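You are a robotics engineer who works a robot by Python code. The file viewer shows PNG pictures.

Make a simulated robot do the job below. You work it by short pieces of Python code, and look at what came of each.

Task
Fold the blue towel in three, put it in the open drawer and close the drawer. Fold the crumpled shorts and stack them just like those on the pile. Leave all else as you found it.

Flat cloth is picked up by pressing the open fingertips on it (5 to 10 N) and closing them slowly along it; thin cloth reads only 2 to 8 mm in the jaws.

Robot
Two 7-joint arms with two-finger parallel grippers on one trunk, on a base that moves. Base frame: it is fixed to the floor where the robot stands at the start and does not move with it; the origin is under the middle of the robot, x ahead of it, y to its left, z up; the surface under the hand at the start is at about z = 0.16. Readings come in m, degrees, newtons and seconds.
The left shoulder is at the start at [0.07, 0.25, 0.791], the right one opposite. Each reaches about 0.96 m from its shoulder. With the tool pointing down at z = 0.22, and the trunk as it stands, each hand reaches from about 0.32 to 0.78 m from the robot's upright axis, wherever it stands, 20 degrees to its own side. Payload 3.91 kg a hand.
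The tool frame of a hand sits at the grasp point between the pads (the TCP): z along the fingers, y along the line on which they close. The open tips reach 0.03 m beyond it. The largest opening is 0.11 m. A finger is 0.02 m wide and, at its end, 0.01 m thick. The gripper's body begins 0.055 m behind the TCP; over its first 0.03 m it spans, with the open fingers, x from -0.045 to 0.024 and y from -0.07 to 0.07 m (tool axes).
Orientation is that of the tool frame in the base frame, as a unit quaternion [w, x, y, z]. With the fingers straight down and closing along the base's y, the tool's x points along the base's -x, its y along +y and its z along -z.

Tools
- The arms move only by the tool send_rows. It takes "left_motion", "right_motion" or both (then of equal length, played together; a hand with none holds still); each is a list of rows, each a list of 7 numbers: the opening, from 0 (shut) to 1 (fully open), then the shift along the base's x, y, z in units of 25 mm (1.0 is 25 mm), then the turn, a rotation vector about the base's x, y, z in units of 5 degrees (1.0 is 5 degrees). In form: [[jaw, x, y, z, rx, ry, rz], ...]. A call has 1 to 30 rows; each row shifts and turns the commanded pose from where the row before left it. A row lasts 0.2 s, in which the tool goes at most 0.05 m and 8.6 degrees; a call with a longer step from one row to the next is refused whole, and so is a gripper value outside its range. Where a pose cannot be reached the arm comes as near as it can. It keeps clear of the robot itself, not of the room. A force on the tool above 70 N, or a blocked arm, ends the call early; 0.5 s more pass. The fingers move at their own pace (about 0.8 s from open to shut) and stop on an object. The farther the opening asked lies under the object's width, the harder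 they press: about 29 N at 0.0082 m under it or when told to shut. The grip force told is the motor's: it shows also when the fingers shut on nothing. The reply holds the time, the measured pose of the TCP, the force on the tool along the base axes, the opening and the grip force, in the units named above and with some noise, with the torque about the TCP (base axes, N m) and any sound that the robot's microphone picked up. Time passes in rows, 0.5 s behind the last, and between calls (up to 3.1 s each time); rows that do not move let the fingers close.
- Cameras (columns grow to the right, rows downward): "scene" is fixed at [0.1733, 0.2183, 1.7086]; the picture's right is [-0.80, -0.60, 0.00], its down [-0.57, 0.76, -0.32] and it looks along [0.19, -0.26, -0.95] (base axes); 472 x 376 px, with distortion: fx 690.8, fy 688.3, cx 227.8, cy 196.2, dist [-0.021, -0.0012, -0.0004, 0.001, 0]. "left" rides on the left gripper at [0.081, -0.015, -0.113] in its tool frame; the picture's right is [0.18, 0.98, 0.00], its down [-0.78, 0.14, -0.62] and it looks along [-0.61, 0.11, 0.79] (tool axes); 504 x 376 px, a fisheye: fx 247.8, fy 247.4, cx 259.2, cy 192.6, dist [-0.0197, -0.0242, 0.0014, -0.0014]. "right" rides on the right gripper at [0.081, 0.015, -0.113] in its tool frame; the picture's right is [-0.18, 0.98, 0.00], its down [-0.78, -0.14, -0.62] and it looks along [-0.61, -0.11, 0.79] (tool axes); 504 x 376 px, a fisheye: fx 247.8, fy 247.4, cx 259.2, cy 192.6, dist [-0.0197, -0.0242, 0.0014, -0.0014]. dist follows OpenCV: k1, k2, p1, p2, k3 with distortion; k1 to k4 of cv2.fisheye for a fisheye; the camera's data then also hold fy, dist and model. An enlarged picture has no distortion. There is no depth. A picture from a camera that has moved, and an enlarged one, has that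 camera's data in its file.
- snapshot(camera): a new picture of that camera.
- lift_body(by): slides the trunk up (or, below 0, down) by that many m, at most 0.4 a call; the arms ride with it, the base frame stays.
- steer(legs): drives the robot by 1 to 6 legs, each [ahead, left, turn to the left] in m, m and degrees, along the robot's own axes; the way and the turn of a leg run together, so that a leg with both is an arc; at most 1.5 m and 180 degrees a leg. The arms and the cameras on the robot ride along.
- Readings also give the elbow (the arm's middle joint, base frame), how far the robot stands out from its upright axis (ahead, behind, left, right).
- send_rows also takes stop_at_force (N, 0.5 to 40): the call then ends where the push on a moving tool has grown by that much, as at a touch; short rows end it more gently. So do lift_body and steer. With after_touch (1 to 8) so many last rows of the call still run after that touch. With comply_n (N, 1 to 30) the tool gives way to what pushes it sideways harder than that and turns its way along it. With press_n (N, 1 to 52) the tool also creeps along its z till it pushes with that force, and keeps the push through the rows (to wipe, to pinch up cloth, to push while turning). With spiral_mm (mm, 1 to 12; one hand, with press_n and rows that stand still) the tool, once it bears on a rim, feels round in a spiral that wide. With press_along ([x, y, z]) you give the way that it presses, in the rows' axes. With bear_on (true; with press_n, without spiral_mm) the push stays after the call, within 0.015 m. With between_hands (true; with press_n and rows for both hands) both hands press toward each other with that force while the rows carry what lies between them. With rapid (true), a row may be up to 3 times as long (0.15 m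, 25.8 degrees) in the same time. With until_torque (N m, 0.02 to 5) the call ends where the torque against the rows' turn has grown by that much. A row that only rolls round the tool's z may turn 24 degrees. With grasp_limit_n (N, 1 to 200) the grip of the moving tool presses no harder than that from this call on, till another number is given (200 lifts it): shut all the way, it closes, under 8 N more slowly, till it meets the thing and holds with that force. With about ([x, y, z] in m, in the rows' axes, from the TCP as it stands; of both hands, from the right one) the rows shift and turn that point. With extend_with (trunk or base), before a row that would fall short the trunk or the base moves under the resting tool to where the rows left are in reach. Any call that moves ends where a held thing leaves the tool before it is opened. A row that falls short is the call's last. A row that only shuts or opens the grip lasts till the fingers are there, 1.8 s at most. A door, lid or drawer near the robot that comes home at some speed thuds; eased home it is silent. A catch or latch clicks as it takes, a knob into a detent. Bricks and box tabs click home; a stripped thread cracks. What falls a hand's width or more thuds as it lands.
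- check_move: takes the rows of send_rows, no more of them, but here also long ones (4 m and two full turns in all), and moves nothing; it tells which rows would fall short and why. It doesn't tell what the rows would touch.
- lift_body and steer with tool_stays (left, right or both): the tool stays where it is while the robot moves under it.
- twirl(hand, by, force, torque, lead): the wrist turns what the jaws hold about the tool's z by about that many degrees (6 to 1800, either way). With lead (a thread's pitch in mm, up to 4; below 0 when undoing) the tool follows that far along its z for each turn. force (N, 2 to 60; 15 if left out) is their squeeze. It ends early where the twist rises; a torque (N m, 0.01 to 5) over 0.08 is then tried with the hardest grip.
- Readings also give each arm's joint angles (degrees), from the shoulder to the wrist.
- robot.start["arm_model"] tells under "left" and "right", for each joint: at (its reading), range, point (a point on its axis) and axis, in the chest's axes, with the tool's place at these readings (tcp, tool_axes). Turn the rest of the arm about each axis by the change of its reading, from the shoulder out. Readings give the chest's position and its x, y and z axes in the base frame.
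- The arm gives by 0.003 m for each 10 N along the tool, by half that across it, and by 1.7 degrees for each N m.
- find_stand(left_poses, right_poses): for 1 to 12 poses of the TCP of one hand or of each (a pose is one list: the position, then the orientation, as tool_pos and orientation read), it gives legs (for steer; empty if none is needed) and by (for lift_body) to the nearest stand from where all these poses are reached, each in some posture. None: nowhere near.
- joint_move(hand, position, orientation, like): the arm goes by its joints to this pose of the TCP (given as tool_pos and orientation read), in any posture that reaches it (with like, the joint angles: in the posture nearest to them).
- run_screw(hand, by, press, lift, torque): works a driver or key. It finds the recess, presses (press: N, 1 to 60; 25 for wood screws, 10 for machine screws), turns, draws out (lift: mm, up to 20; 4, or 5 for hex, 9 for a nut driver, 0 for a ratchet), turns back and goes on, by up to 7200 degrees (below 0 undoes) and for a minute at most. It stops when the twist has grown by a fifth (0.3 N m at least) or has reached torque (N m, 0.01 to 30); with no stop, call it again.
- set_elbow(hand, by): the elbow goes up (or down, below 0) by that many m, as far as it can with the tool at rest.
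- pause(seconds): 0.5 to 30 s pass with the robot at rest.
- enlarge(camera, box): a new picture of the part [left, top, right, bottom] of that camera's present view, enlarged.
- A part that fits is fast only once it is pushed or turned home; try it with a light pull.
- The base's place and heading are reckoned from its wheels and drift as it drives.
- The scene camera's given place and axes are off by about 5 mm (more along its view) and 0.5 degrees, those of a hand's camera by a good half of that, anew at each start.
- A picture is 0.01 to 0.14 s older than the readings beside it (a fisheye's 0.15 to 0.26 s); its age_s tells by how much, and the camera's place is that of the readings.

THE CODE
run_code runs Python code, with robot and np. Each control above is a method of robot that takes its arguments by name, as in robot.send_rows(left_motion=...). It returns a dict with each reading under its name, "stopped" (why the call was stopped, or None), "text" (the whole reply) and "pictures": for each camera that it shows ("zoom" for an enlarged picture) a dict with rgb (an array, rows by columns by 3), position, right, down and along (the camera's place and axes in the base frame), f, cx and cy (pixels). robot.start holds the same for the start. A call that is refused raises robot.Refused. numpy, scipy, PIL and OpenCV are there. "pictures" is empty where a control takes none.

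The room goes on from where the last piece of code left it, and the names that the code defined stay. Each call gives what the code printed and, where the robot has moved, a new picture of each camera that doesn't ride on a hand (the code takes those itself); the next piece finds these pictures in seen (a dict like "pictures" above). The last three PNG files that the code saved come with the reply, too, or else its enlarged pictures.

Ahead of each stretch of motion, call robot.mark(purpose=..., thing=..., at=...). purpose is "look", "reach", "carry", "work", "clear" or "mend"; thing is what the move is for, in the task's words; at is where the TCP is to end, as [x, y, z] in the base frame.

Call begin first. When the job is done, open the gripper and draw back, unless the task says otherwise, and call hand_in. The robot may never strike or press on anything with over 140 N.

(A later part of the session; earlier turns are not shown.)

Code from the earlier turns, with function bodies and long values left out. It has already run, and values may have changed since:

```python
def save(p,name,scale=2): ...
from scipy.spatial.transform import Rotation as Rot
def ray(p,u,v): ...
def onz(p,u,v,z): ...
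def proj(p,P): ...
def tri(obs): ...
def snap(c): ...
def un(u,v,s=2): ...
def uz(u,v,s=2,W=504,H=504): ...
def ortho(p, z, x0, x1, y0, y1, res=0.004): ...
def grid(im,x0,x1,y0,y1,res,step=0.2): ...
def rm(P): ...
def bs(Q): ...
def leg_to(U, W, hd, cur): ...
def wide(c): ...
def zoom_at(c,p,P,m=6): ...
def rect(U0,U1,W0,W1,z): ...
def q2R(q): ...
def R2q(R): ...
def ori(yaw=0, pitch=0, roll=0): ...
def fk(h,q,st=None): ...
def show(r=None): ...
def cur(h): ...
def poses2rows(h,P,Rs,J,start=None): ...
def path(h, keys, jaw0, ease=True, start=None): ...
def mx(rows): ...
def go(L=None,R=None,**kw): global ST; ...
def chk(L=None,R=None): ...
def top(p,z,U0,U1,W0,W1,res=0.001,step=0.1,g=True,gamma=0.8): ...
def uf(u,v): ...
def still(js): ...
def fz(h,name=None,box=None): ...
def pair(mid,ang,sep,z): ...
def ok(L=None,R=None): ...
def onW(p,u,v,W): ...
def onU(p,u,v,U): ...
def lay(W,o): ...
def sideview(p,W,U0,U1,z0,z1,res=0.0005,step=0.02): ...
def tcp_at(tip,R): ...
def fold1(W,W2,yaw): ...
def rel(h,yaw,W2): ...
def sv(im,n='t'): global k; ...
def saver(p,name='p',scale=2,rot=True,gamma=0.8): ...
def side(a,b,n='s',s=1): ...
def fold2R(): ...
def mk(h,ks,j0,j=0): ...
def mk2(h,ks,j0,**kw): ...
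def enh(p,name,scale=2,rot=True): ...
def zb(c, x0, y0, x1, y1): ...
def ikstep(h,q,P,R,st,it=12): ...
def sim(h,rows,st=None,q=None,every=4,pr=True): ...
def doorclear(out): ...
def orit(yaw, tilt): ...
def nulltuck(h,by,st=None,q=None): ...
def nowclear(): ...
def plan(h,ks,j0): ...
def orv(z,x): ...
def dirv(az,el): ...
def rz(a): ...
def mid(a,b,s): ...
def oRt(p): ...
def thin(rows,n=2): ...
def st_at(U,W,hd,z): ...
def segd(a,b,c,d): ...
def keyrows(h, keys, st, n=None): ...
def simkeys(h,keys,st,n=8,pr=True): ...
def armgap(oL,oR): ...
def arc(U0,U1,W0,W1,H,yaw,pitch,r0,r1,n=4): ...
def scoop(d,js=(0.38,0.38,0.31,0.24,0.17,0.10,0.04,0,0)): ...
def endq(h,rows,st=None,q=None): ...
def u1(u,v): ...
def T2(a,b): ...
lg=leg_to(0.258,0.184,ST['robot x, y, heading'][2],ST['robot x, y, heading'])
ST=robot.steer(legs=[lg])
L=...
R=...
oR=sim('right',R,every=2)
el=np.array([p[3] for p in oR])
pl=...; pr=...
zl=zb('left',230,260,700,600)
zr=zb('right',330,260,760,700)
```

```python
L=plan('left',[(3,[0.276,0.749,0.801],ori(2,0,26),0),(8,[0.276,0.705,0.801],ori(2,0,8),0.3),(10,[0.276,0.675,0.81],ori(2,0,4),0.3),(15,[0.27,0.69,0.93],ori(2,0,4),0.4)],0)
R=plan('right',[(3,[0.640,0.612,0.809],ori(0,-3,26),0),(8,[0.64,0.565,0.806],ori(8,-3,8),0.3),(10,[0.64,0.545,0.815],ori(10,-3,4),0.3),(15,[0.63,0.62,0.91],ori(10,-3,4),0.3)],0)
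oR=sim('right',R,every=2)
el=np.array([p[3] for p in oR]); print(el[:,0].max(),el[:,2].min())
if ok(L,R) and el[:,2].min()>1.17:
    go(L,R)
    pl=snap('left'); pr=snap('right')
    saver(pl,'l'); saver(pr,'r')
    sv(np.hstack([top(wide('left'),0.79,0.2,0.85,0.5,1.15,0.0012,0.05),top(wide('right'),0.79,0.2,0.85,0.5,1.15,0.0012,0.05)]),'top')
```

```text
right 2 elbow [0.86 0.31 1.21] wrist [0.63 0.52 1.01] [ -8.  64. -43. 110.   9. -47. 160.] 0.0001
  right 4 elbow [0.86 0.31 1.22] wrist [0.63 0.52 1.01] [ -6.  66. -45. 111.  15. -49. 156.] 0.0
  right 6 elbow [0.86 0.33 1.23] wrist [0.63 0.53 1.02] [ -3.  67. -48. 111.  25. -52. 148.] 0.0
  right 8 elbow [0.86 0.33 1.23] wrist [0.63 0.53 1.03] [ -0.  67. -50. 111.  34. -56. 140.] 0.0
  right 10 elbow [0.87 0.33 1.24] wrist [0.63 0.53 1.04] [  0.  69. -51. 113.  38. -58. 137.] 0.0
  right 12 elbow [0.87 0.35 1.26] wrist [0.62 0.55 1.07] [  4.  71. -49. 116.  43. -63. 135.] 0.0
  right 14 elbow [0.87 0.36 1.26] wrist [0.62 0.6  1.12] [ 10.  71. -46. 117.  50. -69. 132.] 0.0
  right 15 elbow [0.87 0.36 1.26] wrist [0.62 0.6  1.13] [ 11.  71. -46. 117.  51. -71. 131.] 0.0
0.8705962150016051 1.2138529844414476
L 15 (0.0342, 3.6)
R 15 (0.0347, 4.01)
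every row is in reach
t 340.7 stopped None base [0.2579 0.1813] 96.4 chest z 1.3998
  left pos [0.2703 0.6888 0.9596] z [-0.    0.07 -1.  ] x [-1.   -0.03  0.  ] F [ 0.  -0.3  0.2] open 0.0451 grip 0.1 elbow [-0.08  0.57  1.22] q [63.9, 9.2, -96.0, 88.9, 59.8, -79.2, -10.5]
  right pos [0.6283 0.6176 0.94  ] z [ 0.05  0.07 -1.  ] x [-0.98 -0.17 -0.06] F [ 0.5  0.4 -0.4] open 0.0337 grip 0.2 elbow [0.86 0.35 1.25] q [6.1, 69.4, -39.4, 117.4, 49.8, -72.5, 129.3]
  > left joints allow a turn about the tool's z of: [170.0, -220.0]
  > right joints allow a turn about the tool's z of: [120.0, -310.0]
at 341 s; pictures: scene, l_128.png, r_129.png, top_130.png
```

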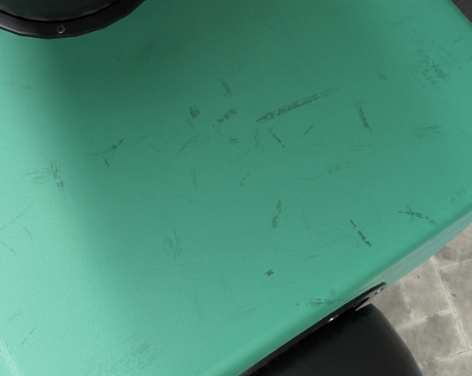

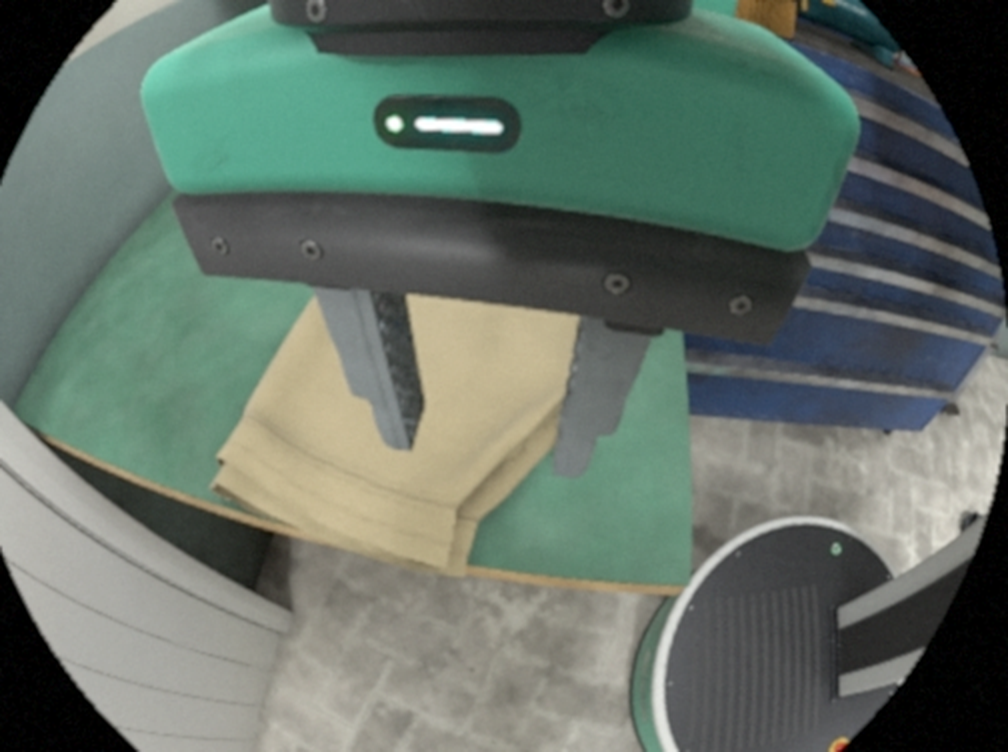

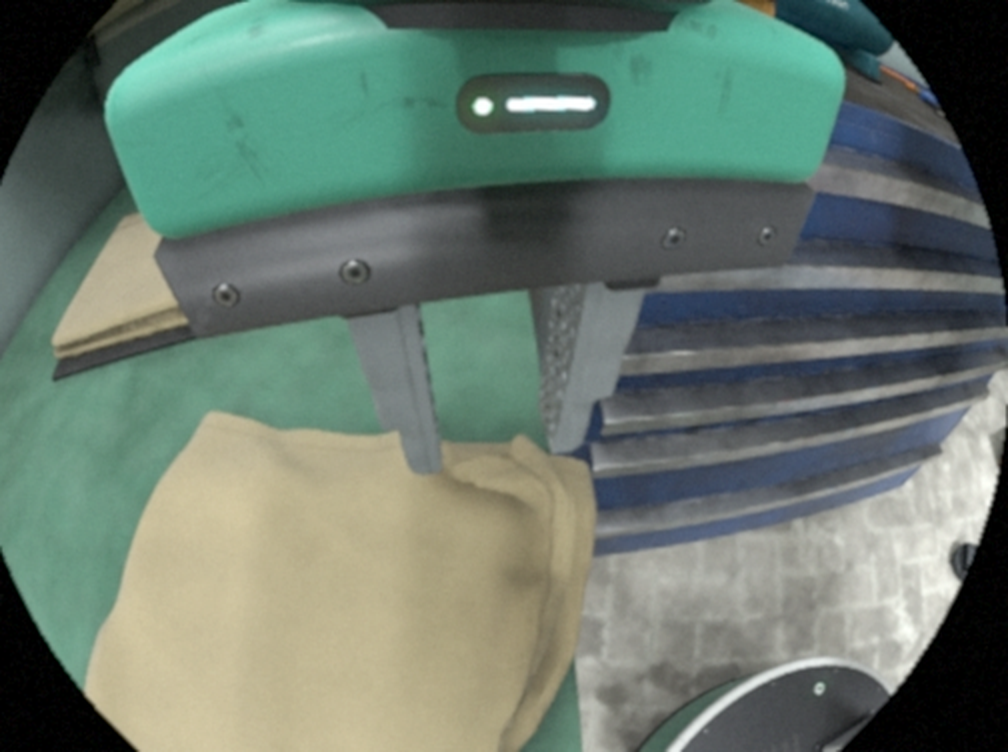

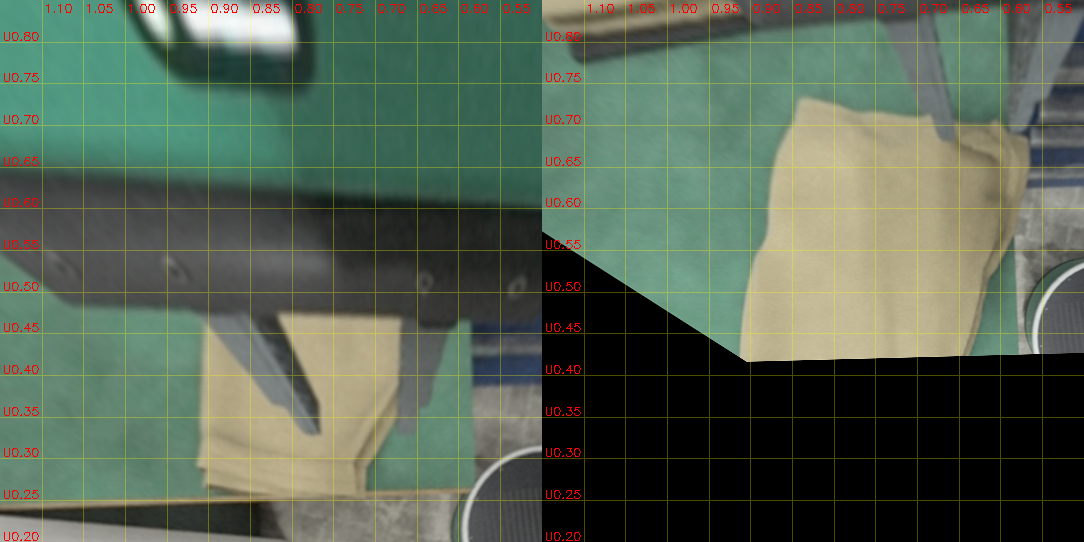

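```python
zr=zb('right',400,380,640,620); saver(zr,'zr')
zr2=zb('right',160,330,460,600); saver(zr2,'zr')
sv(top(zr,0.797,0.58,0.78,0.52,0.72,0.00025,0.02),'top')
```

```text
at 341 s; pictures: zr_131.png, zr_132.png, top_133.png
```

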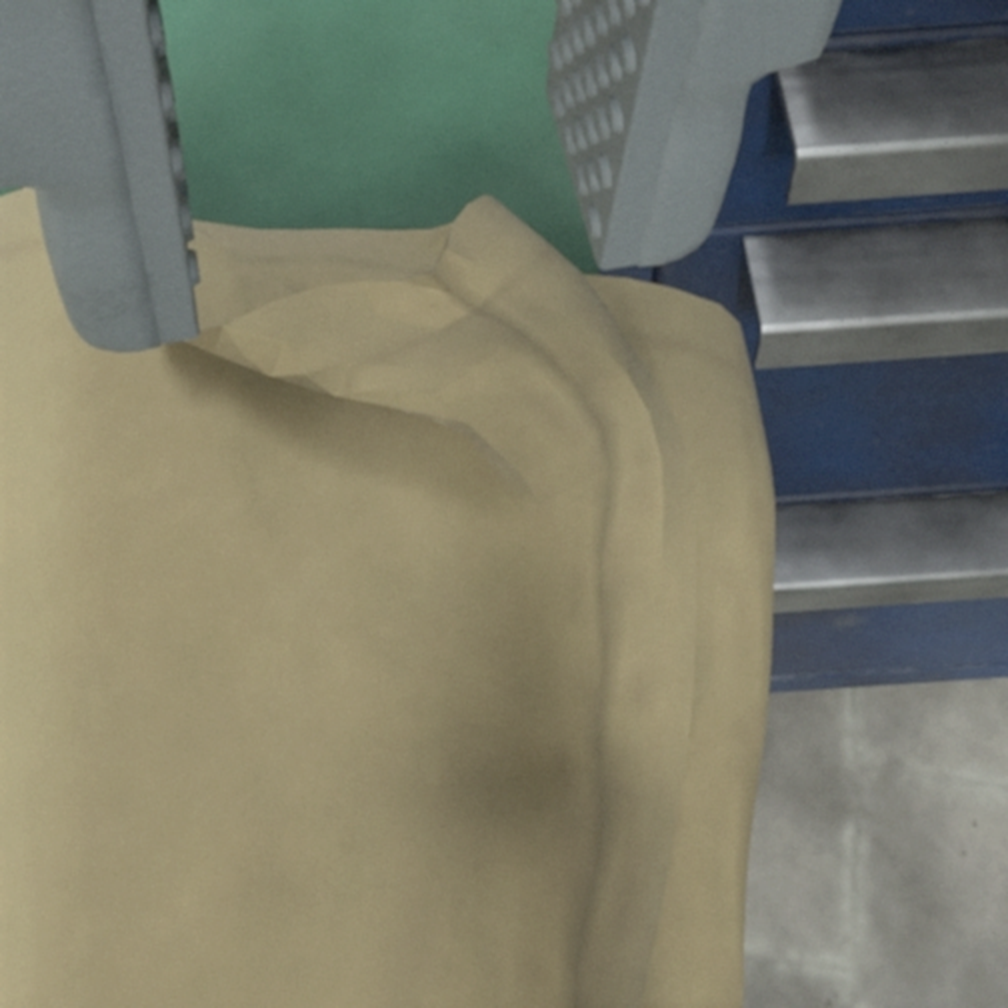

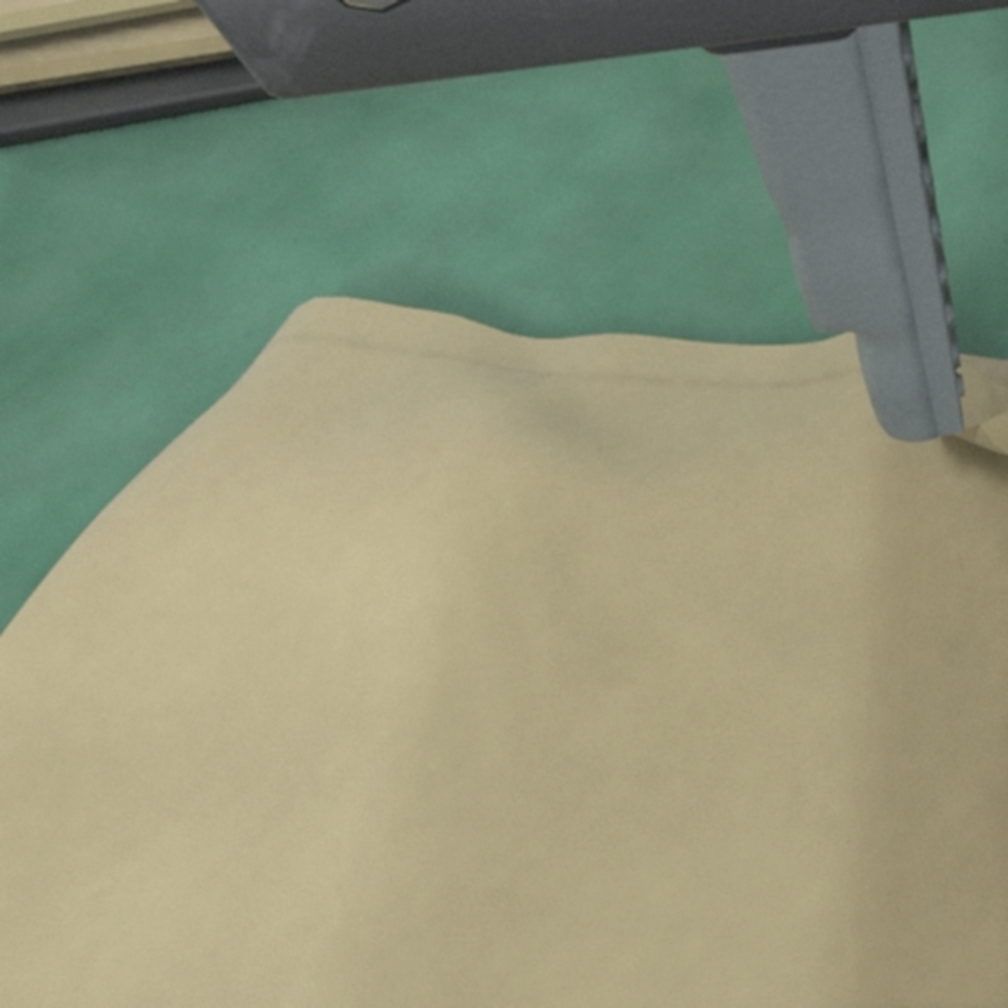

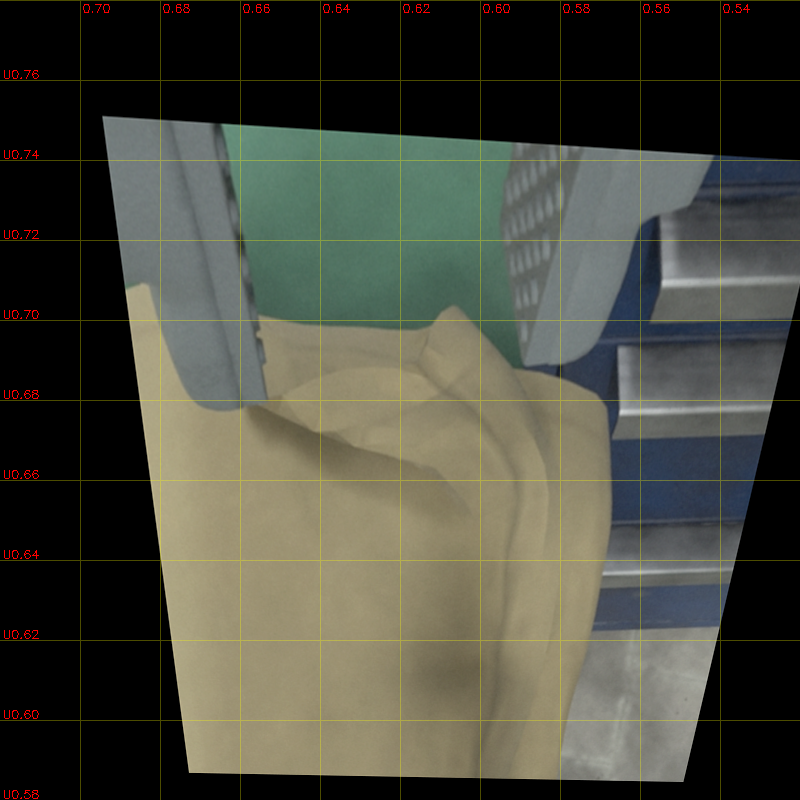

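```python
robot.mark(purpose='work',thing='shorts',at=[float(x) for x in bs([0.73,0.60,0.83])])
o=ori(-8,10,2)
R=plan('right',[(5,[0.618,0.640,0.815],o,0.15),(7,[0.635,0.634,0.797],o,0.15),(13,[0.728,0.607,0.795],o,0.15),(15,[0.735,0.607,0.83],o,0.15),(20,[0.66,0.64,0.93],ori(15,0,2),0.3)],0.3)
oR=sim('right',R,every=3)
el=np.array([p[3] for p in oR]); print(el[:,0].max(),el[:,2].min())
if ok(None,R) and el[:,2].min()>1.17:
    go(None,R)
    pr=snap('right'); saver(pr,'r')
    zr=zb('right',400,380,700,680); saver(zr,'zr')
    sv(top(wide('right'),0.793,0.4,0.85,0.5,0.95,0.0006,0.05),'top')
```

```text
right 3 elbow [0.85 0.35 1.22] wrist [0.64 0.62 1.08] [  5.  64. -38. 107.  55. -65. 130.] 0.0
  right 6 elbow [0.83 0.35 1.19] wrist [0.66 0.63 1.02] [  3.  59. -38.  98.  60. -58. 128.] 0.0
  right 9 elbow [0.85 0.33 1.21] wrist [0.7  0.61 1.01] [ -0.  63. -37.  95.  64. -54. 123.] 0.0
  right 12 elbow [0.87 0.33 1.24] wrist [0.76 0.6  1.01] [ -5.  68. -35.  92.  71. -49. 116.] 0.0
  right 15 elbow [0.88 0.33 1.28] wrist [0.77 0.6  1.05] [ -7.  74. -34.  96.  76. -48. 116.] 0.0
  right 18 elbow [0.88 0.34 1.29] wrist [0.7  0.62 1.13] [  1.  75. -34. 109.  66. -62. 119.] 0.0
  right 20 elbow [0.87 0.35 1.27] wrist [0.66 0.63 1.15] [  6.  73. -35. 113.  60. -71. 116.] 0.0
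0.8844181604328983 1.1868061907392502
R 20 (0.036, 5.01)
every row is in reach
t 345.1 stopped None base [0.2579 0.1813] 96.4 chest z 1.3994
  left pos [0.2705 0.6887 0.9596] z [-0.    0.07 -1.  ] x [-1.   -0.03  0.  ] F [-0.5 -0.3  0. ] open 0.0451 grip 0.0 elbow [-0.08  0.57  1.22] q [63.9, 9.2, -96.0, 88.9, 59.8, -79.3, -10.4]
  right pos [0.6603 0.6398 0.9604] z [ 0.01  0.03 -1.  ] x [-0.97 -0.26 -0.01] F [0.3 0.3 0. ] open 0.0337 grip 0.1 elbow [0.87 0.35 1.27] q [6.5, 72.2, -34.8, 113.2, 60.0, -72.0, 115.8]
  > right joints allow a turn about the tool's z of: [130.0, -290.0]
at 345 s; pictures: scene, r_134.png, zr_135.png, top_136.png
```

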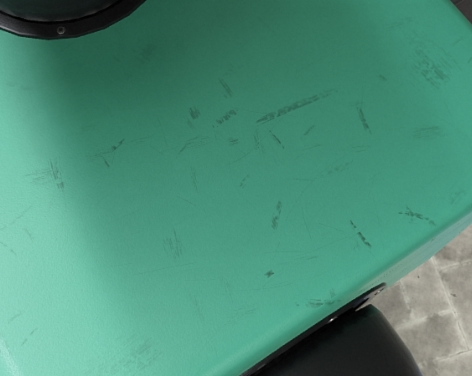

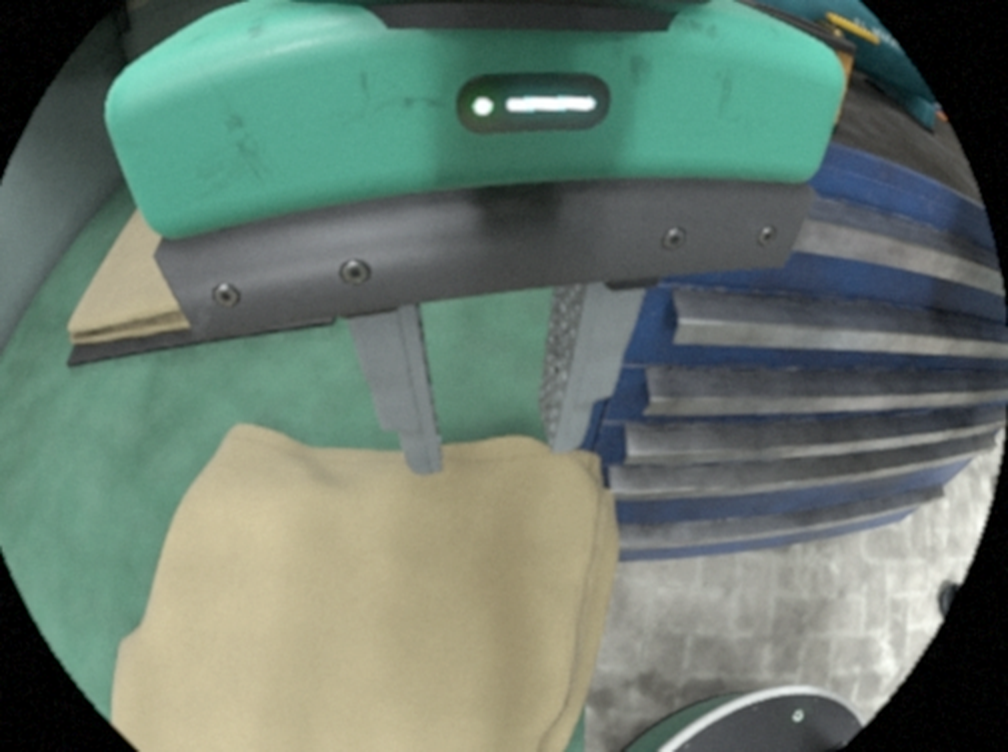

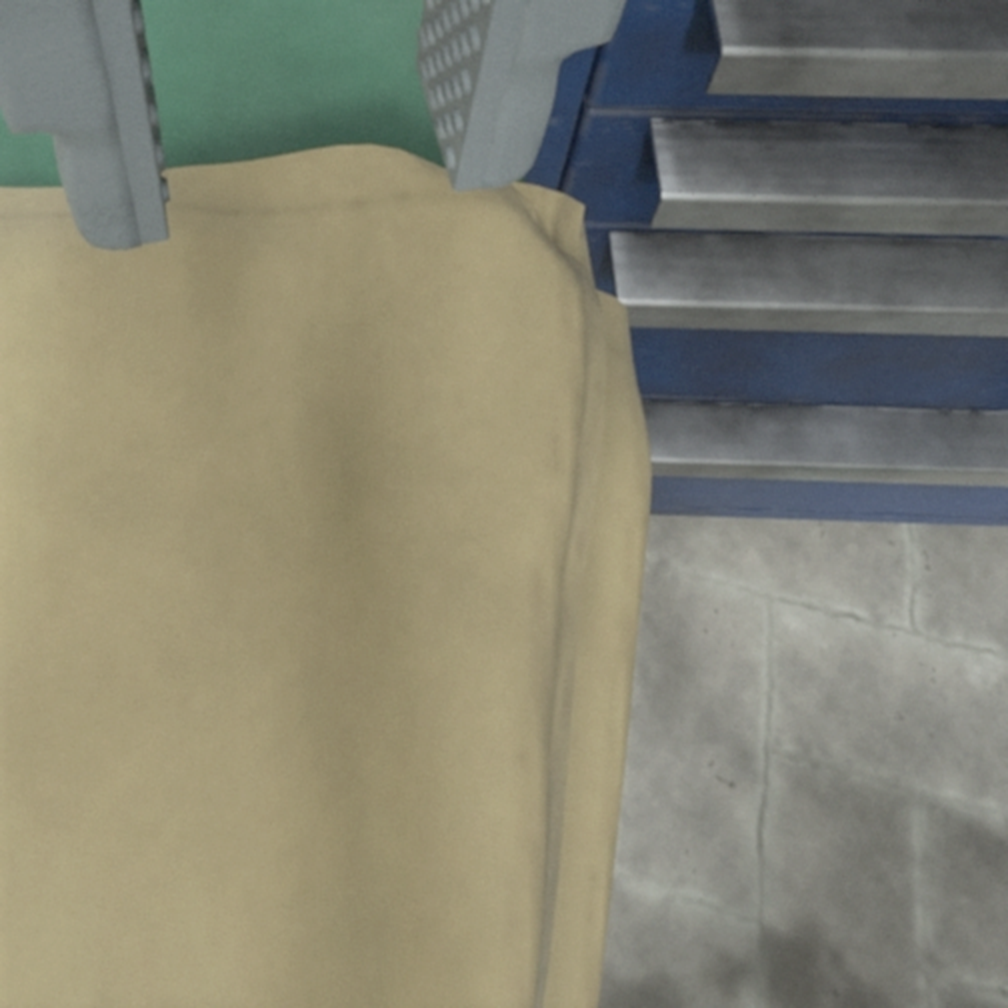

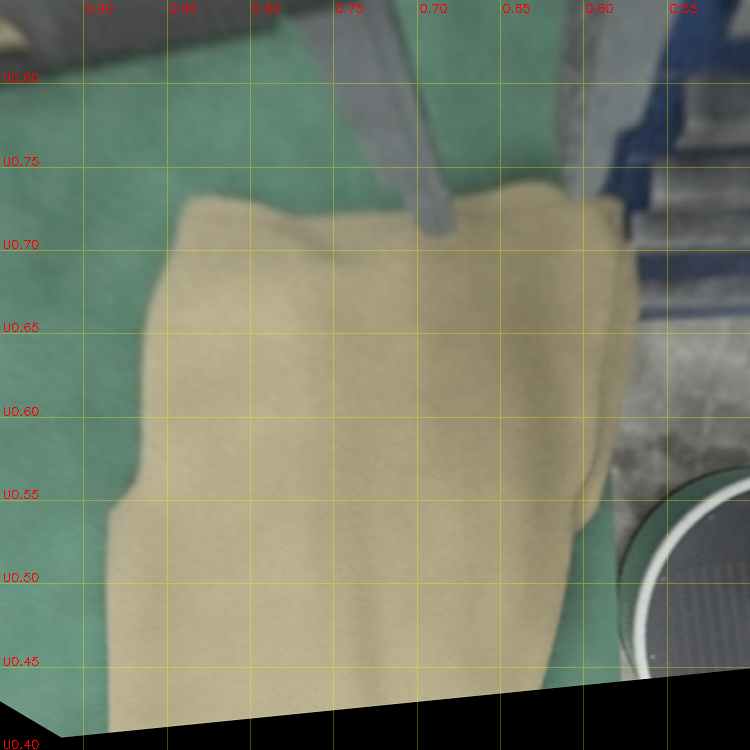

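```python
def oL_(p,lean=12,yaw=0): return ori(-90+yaw,p,-lean)
def oR_(p,lean=12,yaw=0): return ori(90+yaw,p,lean)
def trial(U,W,hd,z,kL,kR,qL=None,qR=None,chk_=True):
    s=st_at(U,W,hd,z)
    if qL is not None: s['left_joint angles']=qL
    if qR is not None: s['right_joint angles']=qR
    a=simkeys('left',kL,s,n=12); b=simkeys('right',kR,s,n=12); print('  gap',np.array(armgap(a,b)[11::12]),'door',doorclear(a))
    if chk_: print('  ',robot.check_move(left_motion=keyrows('left',kL,s),right_motion=keyrows('right',kR,s))['text'])
    return s
kL=[([0.285,0.875,0.85],oL_(-14)),([0.285,0.875,0.786],oL_(-14)),([0.36,0.87,0.97],oL_(-10))]
kR=[([0.277,0.742,0.85],oR_(-14)),([0.277,0.742,0.786],oR_(-14)),([0.355,0.737,0.97],oR_(-10))]
for st_ in ((-0.08,0.62,20,1.40),(-0.12,0.66,12,1.40),(-0.15,0.68,8,1.25)):
    print(st_); trial(*st_,kL,kR)
```

```text
(-0.08, 0.62, 20, 1.4)
  left [0.28 0.88 0.85] elbow [0.05 1.2  1.22] wrist [0.23 0.92 1.06] [  55.   42. -104.  110.   41.  -49.  -24.] 0.0
  left [0.28 0.88 0.79] elbow [0.05 1.18 1.19] wrist [0.23 0.92 0.99] [  50.   39. -106.  100.   38.  -43.  -25.] 0.0
  left [0.36 0.87 0.97] elbow [0.11 1.2  1.29] wrist [0.32 0.91 1.18] [  70.   39. -100.  110.   65.  -60.  -32.] 0.0
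  right [0.28 0.74 0.85] elbow [0.32 0.34 1.09] wrist [0.22 0.7  1.06] [ 35.  24. -90. 110.  18. -80.  21.] 0.0
  right [0.28 0.74 0.79] elbow [0.31 0.35 1.08] wrist [0.22 0.7  0.99] [ 32.  23. -91. 101.  14. -72.  21.] 0.0
  right [0.36 0.74 0.97] elbow [0.38 0.33 1.16] wrist [0.32 0.69 1.18] [ 47.  29. -80. 118.  39. -86.  13.] 0.0
  gap [0.145 0.145 0.145] door (np.float64(-0.07), np.float64(0.026))
   every row is in reach
(-0.12, 0.66, 12, 1.4)
  left [0.28 0.88 0.85] elbow [0.08 1.22 1.22] wrist [0.23 0.92 1.06] [  54.   43. -103.  110.   39.  -51.  -17.] 0.0
  left [0.28 0.88 0.79] elbow [0.08 1.2  1.19] wrist [0.23 0.92 0.99] [  49.   39. -104.  100.   36.  -45.  -17.] 0.0
  left [0.36 0.87 0.97] elbow [0.13 1.22 1.29] wrist [0.32 0.91 1.18] [ 69.  41. -99. 110.  63. -60. -26.] 0.0
  right [0.28 0.74 0.85] elbow [0.26 0.33 1.11] wrist [0.22 0.7  1.06] [ 38.  24. -89. 107.  22. -76.  11.] 0.0
  right [0.28 0.74 0.79] elbow [0.24 0.34 1.09] wrist [0.22 0.7  0.99] [ 35.  23. -91.  98.  19. -68.  11.] 0.0
  right [0.36 0.74 0.97] elbow [0.31 0.32 1.17] wrist [0.32 0.69 1.18] [ 50.  28. -80. 112.  44. -82.   3.] 0.0
  gap [0.145 0.145 0.145] door (np.float64(-0.07), np.float64(0.014))
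   every row is in reach
(-0.15, 0.68, 8, 1.25)
  left [0.28 0.88 0.85] elbow [0.09 1.26 1.13] wrist [0.23 0.92 1.06] [ 65.  49. -95. 124.  52. -65. -15.] 0.0
  left [0.28 0.88 0.79] elbow [0.09 1.24 1.1 ] wrist [0.23 0.92 0.99] [ 59.  47. -97. 118.  46. -59. -15.] 0.0
  left [0.36 0.87 0.97] elbow [0.14 1.24 1.19] wrist [0.32 0.91 1.18] [ 78.  44. -87. 116.  77. -74. -25.] 0.0
  right [0.28 0.74 0.85] elbow [0.26 0.33 1.01] wrist [0.22 0.7  1.06] [ 49.  24. -81. 120.  37. -90.   8.] 0.0
  right [0.28 0.74 0.79] elbow [0.24 0.33 0.99] wrist [0.22 0.7  0.99] [ 45.  25. -84. 114.  32. -83.   6.] 0.0
  right [0.36 0.74 0.97] elbow [0.3  0.34 1.08] wrist [0.32 0.69 1.18] [ 61.  25. -69. 115.  59. -96.  -0.] 0.0
  gap [0.145 0.145 0.145] door (np.float64(-0.07), np.float64(-0.051))
   every row is in reach
at 345 s; pictures: scene
```

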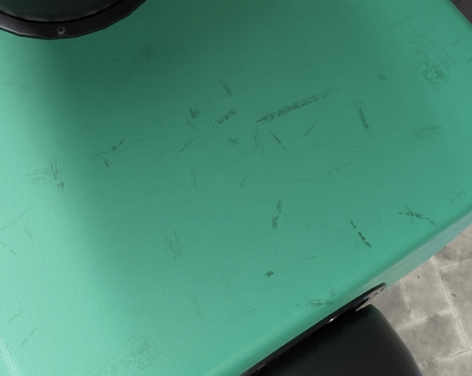

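```python
def family(h,tip,R,s,q0):
    q=np.array(q0,float); p,a,P0,R0=fk(h,q,s); R0=Rot.from_matrix(R0); P=bs(tcp_at(tip,R))
    for t in np.arange(1,21)/20: q,e=ikstep(h,q,P0+(P-P0)*t,mid(R0,R,t).as_matrix(),s)
    res=[]
    for sg in (-1,1):
        qq=q.copy(); nprev=None
        for i in range(150):
            p,a,t,Rt=fk(h,qq,s); J=np.vstack([np.cross(a,t-p).T,a.T]); n=np.linalg.svd(J)[2][-1]
            if nprev is None: n=n*np.sign(sum(np.cross(a[j],p[3]-p[j])[2]*n[j] for j in range(3)))*sg
            elif n@nprev<0: n=-n
            nprev=n; q2,e=ikstep(h,qq+n*2,P,R.as_matrix(),s)
            if e>1e-3 or np.abs(q2-qq).max()<0.3: break
            qq=q2
            if i%8==7: res.append((sg*i,qq.copy()))
    res.append((0,q)); res.sort(key=lambda x:x[0])
    for i,qq in res:
        p=rm(fk(h,qq,s)[0]); print(i,'elbow',p[3].round(2),qq.round(0),[float(x) for x in doorclear([p])])
    return res
for st_ in ((-0.10,0.62,15,1.40),):
    s=st_at(*st_); print(st_); fam=family('left',*kL[1],s,ST['left_joint angles'])
for st_ in ((-0.12,0.52,32,1.40),(-0.2,0.58,20,1.40),(-0.25,0.62,12,1.40),(-0.3,0.64,10,1.25)):
    print(st_); trial(*st_,kL,kR,chk_=False)
```

```text
(-0.1, 0.62, 15, 1.4)
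-95 elbow [-0.1   0.75  1.02] [  -8.  -18.   10.  101.    1.  -82. -118.] [0.221, 0.171]
-87 elbow [-0.12  0.8   1.01] [  -9.  -10.    2.  101.    7.  -82. -109.] [0.221, 0.171]
-79 elbow [-0.13  0.86  1.  ] [ -9.  -1.  -6. 101.  12. -80. -99.] [0.221, 0.168]
-71 elbow [-0.14  0.91  1.  ] [ -7.   8. -13. 101.  18. -78. -90.] [0.216, 0.158]
-63 elbow [-0.13  0.97  1.01] [ -5.  16. -22. 101.  22. -75. -81.] [0.16, 0.142]
-55 elbow [-0.12  1.02  1.03] [ -1.  23. -31. 101.  27. -71. -73.] [0.108, 0.121]
-47 elbow [-0.1   1.07  1.05] [  4.  30. -40. 101.  30. -67. -65.] [0.062, 0.098]
-39 elbow [-0.08  1.1   1.07] [ 11.  35. -50. 101.  33. -62. -57.] [0.025, 0.074]
-31 elbow [-0.05  1.13  1.1 ] [ 18.  39. -61. 101.  35. -58. -50.] [-0.004, 0.054]
-23 elbow [-0.02  1.15  1.12] [ 26.  42. -72. 101.  37. -54. -43.] [-0.025, 0.037]
-15 elbow [0.   1.17 1.15] [ 34.  43. -83. 101.  38. -50. -36.] [-0.04, 0.026]
-7 elbow [0.04 1.18 1.17] [ 42.  43. -94. 101.  38. -46. -29.] [-0.048, 0.023]
0 elbow [0.07 1.18 1.2 ] [  50.   42. -105.  101.   38.  -42.  -22.] [-0.051, 0.028]
7 elbow [0.1  1.18 1.22] [  58.   40. -116.  101.   36.  -38.  -14.] [-0.049, 0.04]
15 elbow [0.13 1.17 1.25] [  64.   37. -126.  101.   34.  -34.   -5.] [-0.04, 0.057]
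23 elbow [0.16 1.16 1.27] [  70.   33. -134.  101.   30.  -31.    6.] [-0.026, 0.075]
31 elbow [0.19 1.14 1.29] [  75.   28. -142.  101.   25.  -28.   17.] [-0.008, 0.094]
(-0.12, 0.52, 32, 1.4)
  left [0.28 0.88 0.85] elbow [-0.05  1.1   1.22] wrist [0.23 0.92 1.06] [  59.   34. -100.   92.   63.  -47.  -55.] 0.0
  left [0.28 0.88 0.79] elbow [-0.04  1.07  1.19] wrist [0.23 0.92 0.99] [  55.   30. -102.   83.   63.  -41.  -58.] 0.0
  left [0.36 0.87 0.97] elbow [0.01 1.09 1.28] wrist [0.32 0.92 1.18] [ 71.  28. -95.  89.  78. -61. -58.] 0.0
  right [0.28 0.74 0.85] elbow [0.35 0.35 1.11] wrist [0.22 0.7  1.06] [ 39.  23. -85. 102.  23. -80.  26.] 0.0
  right [0.28 0.74 0.79] elbow [0.33 0.36 1.09] wrist [0.22 0.7  0.99] [ 36.  21. -87.  93.  20. -72.  25.] 0.0
  right [0.36 0.74 0.97] elbow [0.4  0.33 1.17] wrist [0.32 0.69 1.18] [ 49.  30. -76. 109.  42. -85.  17.] 0.0
  gap [0.145 0.145 0.145] door (np.float64(0.034), np.float64(0.094))
(-0.2, 0.58, 20, 1.4)
  left [0.28 0.88 0.85] elbow [-0.02  1.14  1.22] wrist [0.23 0.92 1.06] [ 59.  35. -98.  91.  60. -47. -44.] 0.0
  left [0.28 0.88 0.79] elbow [-0.02  1.11  1.19] wrist [0.23 0.92 0.99] [  54.   31. -100.   81.   60.  -41.  -47.] 0.0
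  left [0.36 0.87 0.97] elbow [0.03 1.12 1.28] wrist [0.32 0.92 1.18] [ 70.  30. -94.  87.  77. -60. -51.] 0.0
  right [0.28 0.74 0.85] elbow [0.24 0.33 1.12] wrist [0.22 0.7  1.06] [ 43.  22. -85.  96.  29. -72.  10.] 0.0
  right [0.28 0.74 0.79] elbow [0.22 0.34 1.1 ] wrist [0.22 0.7  0.99] [ 40.  19. -86.  86.  26. -64.   9.] 0.0
  right [0.36 0.74 0.97] elbow [0.29 0.32 1.19] wrist [0.32 0.69 1.18] [ 54.  26. -77.  98.  48. -79.   1.] 0.0
  gap [0.145 0.145 0.145] door (np.float64(-0.005), np.float64(0.071))
(-0.25, 0.62, 12, 1.4)
  left [0.28 0.88 0.85] elbow [-0.    1.15  1.22] wrist [0.23 0.92 1.06] [ 58.  37. -97.  89.  59. -47. -39.] 0.0
  left [0.28 0.88 0.79] elbow [-0.    1.13  1.19] wrist [0.23 0.92 0.99] [ 54.  33. -98.  80.  59. -41. -42.] 0.0
  left [0.36 0.87 0.97] elbow [0.04 1.14 1.28] wrist [0.32 0.92 1.18] [ 70.  33. -92.  85.  76. -60. -48.] 0.0
  right [0.28 0.74 0.85] elbow [0.17 0.34 1.13] wrist [0.22 0.7  1.06] [ 46.  19. -85.  88.  35. -67.  -1.] 0.0
  right [0.28 0.74 0.79] elbow [0.15 0.35 1.11] wrist [0.22 0.7  0.99] [ 43.  16. -86.  79.  32. -60.  -2.] 0.0
  right [0.36 0.74 0.97] elbow [0.22 0.34 1.2 ] wrist [0.32 0.69 1.18] [ 58.  20. -78.  88.  53. -75. -11.] 0.0
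  gap [0.145 0.145 0.145] door (np.float64(-0.023), np.float64(0.061))
(-0.3, 0.64, 10, 1.25)
  left [0.28 0.88 0.85] elbow [-0.02  1.18  1.13] wrist [0.23 0.92 1.06] [ 68.  39. -89.  97.  68. -62. -38.] 0.0
  left [0.28 0.88 0.79] elbow [-0.02  1.17  1.1 ] wrist [0.23 0.92 0.99] [ 63.  37. -91.  92.  65. -56. -40.] 0.0
  left [0.36 0.87 0.97] elbow [0.03 1.15 1.19] wrist [0.32 0.92 1.18] [ 79.  32. -84.  84.  83. -74. -48.] 0.0
  right [0.28 0.74 0.85] elbow [0.15 0.33 1.04] wrist [0.22 0.7  1.06] [ 56.  21. -76.  97.  47. -80.  -7.] 0.0
  right [0.28 0.74 0.79] elbow [0.14 0.34 1.02] wrist [0.22 0.7  0.99] [ 52.  20. -79.  92.  43. -74.  -8.] 0.0
  right [0.36 0.74 0.97] elbow [0.19 0.35 1.11] wrist [0.32 0.69 1.18] [ 68.  19. -68.  88.  62. -88. -17.] 0.0
  gap [0.145 0.145 0.145] door (np.float64(-0.051), np.float64(0.025))
at 345 s; pictures: none, as the robot has not moved
```

```python
def og(h,down,az):
    s=1 if h=='left' else -1
    return orv(dirv(az,-down),s*dirv(az+90,0))
def lastq(h,keys,s,n=12):
    q=np.array(s[h+'_joint angles'],float); p,a,P0,R0=fk(h,q,s); R0=Rot.from_matrix(R0)
    for t,R in keys:
        P=bs(tcp_at(t,R))
        for u in np.arange(1,n+1)/n: q,e=ikstep(h,q,P0+(P-P0)*u,mid(R0,R,u).as_matrix(),s)
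        P0,R0=P,R
    return q
qt=nulltuck('left',-0.15); print(qt.round(0),rm(fk('left',qt,ST)[0][3]))
kL=[([0.285,0.875,0.85],oL_(-14)),([0.285,0.875,0.786],oL_(-14)),([0.37,0.87,0.955],oL_(-12))]
kR=[([0.277,0.742,0.85],oR_(-14)),([0.277,0.742,0.786],oR_(-14)),([0.362,0.737,0.955],oR_(-12))]
Z=1.40
s1=trial(-0.11,0.67,14,Z,kL,kR,qL=qt)
q1L=lastq('left',kL,s1); q1R=lastq('right',kR,s1)
kL2=[([0.70,0.85,0.92],oL_(0)),([0.765,0.845,0.805],oL_(12)),([0.81,0.845,0.81],oL_(0)),([0.70,0.86,0.92],oL_(-20)),([0.50,0.855,0.82],og('left',45,-10)),([0.55,0.85,0.79],og('left',45,-10)),([0.62,0.88,1.04],og('left',25,-8)),([1.02,1.105,1.04],og('left',0,5)),([0.83,1.07,0.835],og('left',25,5))]
kR2=[([0.69,0.715,0.92],oR_(0)),([0.755,0.71,0.805],oR_(12)),([0.80,0.71,0.81],oR_(0)),([0.70,0.68,0.92],oR_(-20)),([0.485,0.655,0.82],og('right',45,8)),([0.535,0.65,0.79],og('right',45,8)),([0.61,0.68,1.04],og('right',25,10)),([1.06,0.91,1.04],og('right',0,23)),([0.87,0.875,0.835],og('right',25,23))]
s2=trial(0.15,0.67,14,Z,kL2,kR2,qL=q1L,qR=q1R)
```

```text
[  34.    2.  -58.   89.   26. -102.  -35.] [-0.0176  0.4538  1.0726]
  left [0.28 0.88 0.85] elbow [-0.06  1.15  1.07] wrist [0.23 0.92 1.06] [ 14.  33. -53. 110.  31. -72. -48.] 0.0
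  left [0.28 0.88 0.79] elbow [-0.06  1.13  1.06] wrist [0.23 0.92 0.99] [ 12.  31. -54. 100.  29. -64. -51.] 0.0
  left [0.37 0.87 0.96] elbow [0.04 1.14 1.09] wrist [0.32 0.91 1.17] [ 29.  27. -49. 108.  42. -87. -49.] 0.0
  right [0.28 0.74 0.85] elbow [0.27 0.33 1.1 ] wrist [0.22 0.7  1.06] [ 36.  27. -88. 110.  20. -76.  13.] 0.0
  right [0.28 0.74 0.79] elbow [0.25 0.34 1.09] wrist [0.22 0.7  0.99] [ 33.  25. -90. 101.  17. -68.  12.] 0.0
  right [0.36 0.74 0.96] elbow [0.32 0.32 1.16] wrist [0.32 0.69 1.17] [ 47.  31. -80. 114.  39. -81.   5.] 0.0
  gap [0.145 0.145 0.145] door (np.float64(-0.02), np.float64(0.019))
   every row is in reach
  left [0.7  0.85 0.92] elbow [0.38 1.08 1.1 ] wrist [0.7  0.9  1.14] [ 38.  16. -51.  83.  49. -91. -58.] 0.0002
  left [0.76 0.84 0.8 ] elbow [0.47 0.96 1.15] wrist [0.81 0.89 1.02] [ 50.  -4. -53.  27.  53. -80. -82.] 0.0001
  left [0.81 0.84 0.81] elbow [0.47 0.97 1.15] wrist [0.81 0.89 1.03] [ 49.  -3. -53.  31.  50. -70. -79.] 0.0
  left [0.7  0.86 0.92] elbow [0.32 1.11 1.09] wrist [0.62 0.9  1.12] [ 31.  23. -53.  97.  36. -75. -51.] 0.0
  left [0.5  0.86 0.82] elbow [0.1  1.14 1.07] wrist [0.35 0.88 0.98] [ -3.  36. -58. 112. -21. -46. -35.] 0.0
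  left [0.55 0.85 0.79] elbow [0.14 1.12 1.05] wrist [0.4  0.88 0.95] [  2.  31. -59. 102. -17. -43. -37.] 0.0
  left [0.62 0.88 1.04] elbow [0.16 1.17 1.08] wrist [0.42 0.91 1.13] [  9.  38. -51. 128. -15. -52. -38.] 0.0
  left [1.02 1.1  1.04] elbow [0.46 0.99 1.14] wrist [0.8  1.09 1.04] [ 47.  -2.   7.  31. -47.  17. -50.] 0.0001
  left [0.83 1.07 0.84] elbow [0.29 1.1  1.06] wrist [0.63 1.05 0.93] [ 24.  22. -42.  62. -30. -15. -21.] 0.0
  right [0.69 0.72 0.92] elbow [0.59 0.32 1.18] wrist [0.69 0.67 1.14] [ 50.  32. -76.  97.  58. -74. -14.] 0.0
  right [0.76 0.71 0.8 ] elbow [0.59 0.39 1.15] wrist [0.8  0.67 1.02] [ 48.  21. -75.  61.  74. -69. -43.] 0.0
  right [0.8  0.71 0.81] elbow [0.59 0.39 1.16] wrist [0.8  0.66 1.03] [ 49.  22. -76.  63.  65. -61. -37.] 0.0001
  right [0.7  0.68 0.92] elbow [0.57 0.27 1.17] wrist [0.62 0.64 1.12] [ 46.  38. -80. 108.  32. -71.  -0.] 0.0
  right [0.48 0.66 0.82] elbow [0.46 0.3  1.07] wrist [0.33 0.63 0.98] [  23.   30. -102.  111.  -26.  -91.   18.] 0.0
  right [0.54 0.65 0.79] elbow [0.47 0.3  1.08] wrist [0.38 0.63 0.95] [  26.   31. -101.  105.  -23.  -83.   19.] 0.0
  right [0.61 0.68 1.04] elbow [0.54 0.3  1.13] wrist [0.41 0.65 1.13] [  40.   33.  -96.  130.  -29. -102.    3.] 0.0
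  right [1.06 0.91 1.04] elbow [0.52 0.68 1.18] wrist [0.75 0.88 0.98] [  54.  -23. -117.    2. -107.  -26.  130.] 0.2155
  right [0.87 0.88 0.84] elbow [-0.09  0.52  1.27] wrist [-0.42  0.58  1.12] [ -66.  -23. -147.    2. -164. -115.  172.] 1.598
  gap [0.148 0.148 0.148 0.192 0.207 0.207 0.209 0.108 0.455] door (np.float64(-0.04), np.float64(-0.065))
   right hand would fall short: row 8 (row 8: the arm is stretched; short by 0.01 m and 1.0 degrees; the last pose is in reach with the trunk moved by -0.3 m; with extend_with the robot looks for a place from which the rows are in reach)
at 345 s; pictures: scene
```

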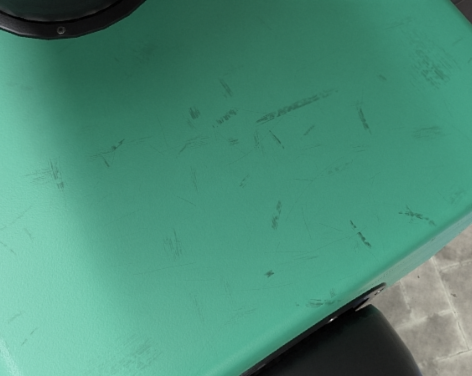

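```python
s=st_at(-0.11,0.63,12,1.40)
fam=family('left',[0.285,0.875,0.87],oL_(-16),s,ST['left_joint angles'])
```

```text
-95 elbow [-0.11  0.77  1.02] [  -9.  -16.    6.  114.    3.  -92. -110.] [0.221, 0.17]
-87 elbow [-0.13  0.83  1.01] [ -10.   -7.   -0.  114.    9.  -91. -101.] [0.221, 0.169]
-79 elbow [-0.14  0.89  1.  ] [ -9.   3.  -7. 114.  14. -89. -91.] [0.221, 0.161]
-71 elbow [-0.14  0.95  1.01] [ -7.  12. -14. 114.  19. -86. -82.] [0.177, 0.147]
-63 elbow [-0.13  1.01  1.02] [ -5.  20. -21. 114.  24. -83. -73.] [0.119, 0.127]
-55 elbow [-0.11  1.06  1.04] [ -0.  28. -30. 114.  28. -79. -64.] [0.066, 0.105]
-47 elbow [-0.09  1.11  1.07] [  5.  35. -39. 114.  31. -74. -56.] [0.02, 0.082]
-39 elbow [-0.07  1.15  1.1 ] [ 12.  41. -48. 114.  34. -70. -49.] [-0.016, 0.063]
-31 elbow [-0.04  1.17  1.13] [ 20.  45. -59. 114.  36. -65. -42.] [-0.042, 0.051]
-23 elbow [-0.01  1.19  1.15] [ 28.  48. -70. 114.  37. -61. -35.] [-0.062, 0.045]
-15 elbow [0.01 1.2  1.18] [ 37.  49. -81. 114.  38. -57. -29.] [-0.07, 0.045]
-7 elbow [0.04 1.21 1.21] [ 46.  50. -92. 114.  38. -53. -23.] [-0.07, 0.052]
0 elbow [0.07 1.21 1.24] [  55.   49. -103.  114.   37.  -49.  -17.] [-0.07, 0.062]
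7 elbow [0.1  1.21 1.26] [  63.   47. -114.  114.   36.  -46.  -10.] [-0.07, 0.076]
15 elbow [0.13 1.2  1.29] [  71.   44. -124.  114.   34.  -42.   -2.] [-0.07, 0.093]
23 elbow [0.16 1.19 1.32] [  78.   40. -133.  114.   31.  -38.    7.] [-0.059, 0.11]
31 elbow [0.19 1.17 1.35] [  83.   35. -141.  114.   27.  -35.   17.] [-0.039, 0.127]
at 345 s; pictures: none, as the robot has not moved
```

```python
qdeep=[q for i,q in fam if i==-79][0]
kL=[([0.285,0.875,0.786],oL_(-14)),([0.37,0.87,0.955],oL_(-18))]
kR=[([0.277,0.742,0.85],oR_(-14)),([0.277,0.742,0.786],oR_(-14)),([0.362,0.737,0.955],oR_(-18))]
s1=trial(-0.11,0.63,12,1.40,kL,kR,qL=qdeep,chk_=False)
q1L=lastq('left',kL,s1); q1R=lastq('right',kR,s1)
kL2=[([0.70,0.85,0.92],oL_(-5)),([0.765,0.845,0.805],oL_(10)),([0.81,0.845,0.81],oL_(0)),([0.70,0.86,0.92],oL_(-20)),([0.50,0.855,0.82],og('left',45,-8)),([0.55,0.85,0.79],og('left',45,-8)),([0.66,0.88,1.04],og('left',25,-8))]
kR2=[([0.69,0.715,0.92],oR_(-5)),([0.755,0.71,0.805],oR_(10)),([0.80,0.71,0.81],oR_(0)),([0.70,0.68,0.92],oR_(-20)),([0.485,0.655,0.82],og('right',45,6)),([0.535,0.65,0.79],og('right',45,6)),([0.65,0.68,1.04],og('right',25,10))]
s2=trial(0.15,0.63,12,1.40,kL2,kR2,qL=q1L,qR=q1R,chk_=False)
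q2L=lastq('left',kL2,s2); q2R_=lastq('right',kR2,s2)
kL3=[([0.80,1.06,1.04],og('left',5,5)),([1.02,1.105,1.04],og('left',0,8)),([0.92,1.087,0.96],og('left',10,8)),([0.83,1.07,0.835],og('left',25,8))]
kR3=[([0.84,0.865,1.04],og('right',5,20)),([1.06,0.91,1.04],og('right',0,23)),([0.96,0.892,0.96],og('right',10,23)),([0.87,0.875,0.835],og('right',25,23))]
s3=trial(0.17,0.72,17,1.32,kL3,kR3,qL=q2L,qR=q2R_,chk_=True)
```

```text
left [0.28 0.88 0.79] elbow [-0.14  0.89  1.  ] wrist [0.23 0.92 0.99] [ -9.   3.  -7. 101.  14. -79. -94.] 0.0001
  left [0.37 0.87 0.96] elbow [-0.03  0.89  1.  ] wrist [0.3  0.91 1.16] [   5.   -1.   -8.  112.   13. -100.  -88.] 0.0
  right [0.28 0.74 0.85] elbow [0.27 0.33 1.1 ] wrist [0.22 0.7  1.06] [ 39.  20. -91. 105.  22. -77.  13.] 0.0
  right [0.28 0.74 0.79] elbow [0.25 0.34 1.09] wrist [0.22 0.7  0.99] [ 36.  18. -93.  96.  19. -69.  13.] 0.0
  right [0.36 0.74 0.96] elbow [0.32 0.32 1.15] wrist [0.29 0.69 1.16] [ 49.  23. -84. 110.  32. -83.   9.] 0.0
  gap [0.155 0.21 ] door (np.float64(0.221), np.float64(0.159))
  left [0.7  0.85 0.92] elbow [0.32 0.89 1.03] wrist [0.68 0.9  1.13] [  20.   -4.  -10.   89.   12. -104.  -87.] 0.0001
  left [0.76 0.84 0.8 ] elbow [0.44 0.89 1.11] wrist [0.8  0.89 1.02] [ 40.  -7. -10.  38.  13. -89. -92.] 0.0
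  left [0.81 0.84 0.81] elbow [0.45 0.89 1.12] wrist [0.81 0.89 1.03] [ 42.  -7. -10.  37.  13. -79. -92.] 0.0
  left [0.7  0.86 0.92] elbow [0.27 0.89 1.01] wrist [0.62 0.9  1.12] [ 12.  -2. -10.  98.  12. -90. -88.] 0.0
  left [0.5  0.86 0.82] elbow [-0.02  0.9   1.05] wrist [0.35 0.88 0.98] [-30.   8. -13. 113.   6. -37. -98.] 0.0
  left [0.55 0.85 0.79] elbow [0.03 0.89 1.02] wrist [0.4  0.87 0.95] [-22.   5. -14. 103.   6. -36. -98.] 0.0
  left [0.66 0.88 1.04] elbow [0.11 0.92 1.01] wrist [0.46 0.91 1.13] [ -9.   7. -11. 124.  12. -48. -96.] 0.0
  right [0.69 0.72 0.92] elbow [0.59 0.31 1.17] wrist [0.67 0.67 1.13] [ 51.  25. -79.  95.  52. -74.  -9.] 0.0
  right [0.76 0.71 0.8 ] elbow [0.58 0.39 1.15] wrist [0.79 0.66 1.02] [ 50.  13. -76.  56.  71. -68. -41.] 0.0
  right [0.8  0.71 0.81] elbow [0.59 0.39 1.16] wrist [0.8  0.66 1.03] [ 51.  14. -78.  55.  64. -61. -38.] 0.0
  right [0.7  0.68 0.92] elbow [0.57 0.27 1.17] wrist [0.62 0.64 1.12] [ 49.  30. -82. 103.  33. -72.   1.] 0.0
  right [0.48 0.66 0.82] elbow [0.47 0.31 1.06] wrist [0.33 0.64 0.98] [  28.   21. -106.  107.  -21.  -95.   21.] 0.0
  right [0.54 0.65 0.79] elbow [0.49 0.3  1.07] wrist [0.38 0.63 0.95] [  31.   23. -105.  100.  -18.  -87.   21.] 0.0
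  right [0.65 0.68 1.04] elbow [0.58 0.3  1.16] wrist [0.45 0.65 1.13] [  49.   27.  -99.  122.  -20. -100.    6.] 0.0
  gap [0.148 0.148 0.148 0.192 0.206 0.206 0.209] door (np.float64(0.207), np.float64(0.144))
  left [0.8  1.06 1.04] elbow [0.24 0.99 0.93] wrist [0.58 1.04 1.06] [  8.  -1.  -8. 106.   7. -29. -96.] 0.0
  left [1.02 1.1  1.04] elbow [0.44 1.02 1.03] wrist [0.8  1.07 1.04] [ 40.  -5.  -7.  55.   7.  -5. -97.] 0.0
  left [0.92 1.09 0.96] elbow [0.34 0.99 0.96] wrist [0.71 1.06 1.  ] [ 23.  -5.  -5.  75.   5. -19. -97.] 0.0001
  left [0.83 1.07 0.84] elbow [0.27 0.97 0.93] wrist [0.63 1.04 0.93] [ 11.  -5.  -5.  81.   3. -27. -97.] 0.0001
  right [0.84 0.86 1.04] elbow [0.67 0.43 1.14] wrist [0.63 0.79 1.06] [ 61.  28. -96. 104. -27. -77.  11.] 0.0
  right [1.06 0.91 1.04] elbow [0.68 0.52 1.17] wrist [0.86 0.82 1.04] [ 67.  15. -93.  58. -36. -44.  29.] 0.0
  right [0.96 0.89 0.96] elbow [0.67 0.48 1.14] wrist [0.76 0.81 1.  ] [ 62.  21. -96.  76. -26. -54.  19.] 0.0001
  right [0.87 0.88 0.84] elbow [0.64 0.47 1.1 ] wrist [0.69 0.8  0.93] [  55.   21. -100.   79.  -17.  -56.   15.] 0.0001
  gap [0.207 0.207 0.207 0.206] door (np.float64(0.123), np.float64(0.065))
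   every row is in reach
at 345 s; pictures: scene
```

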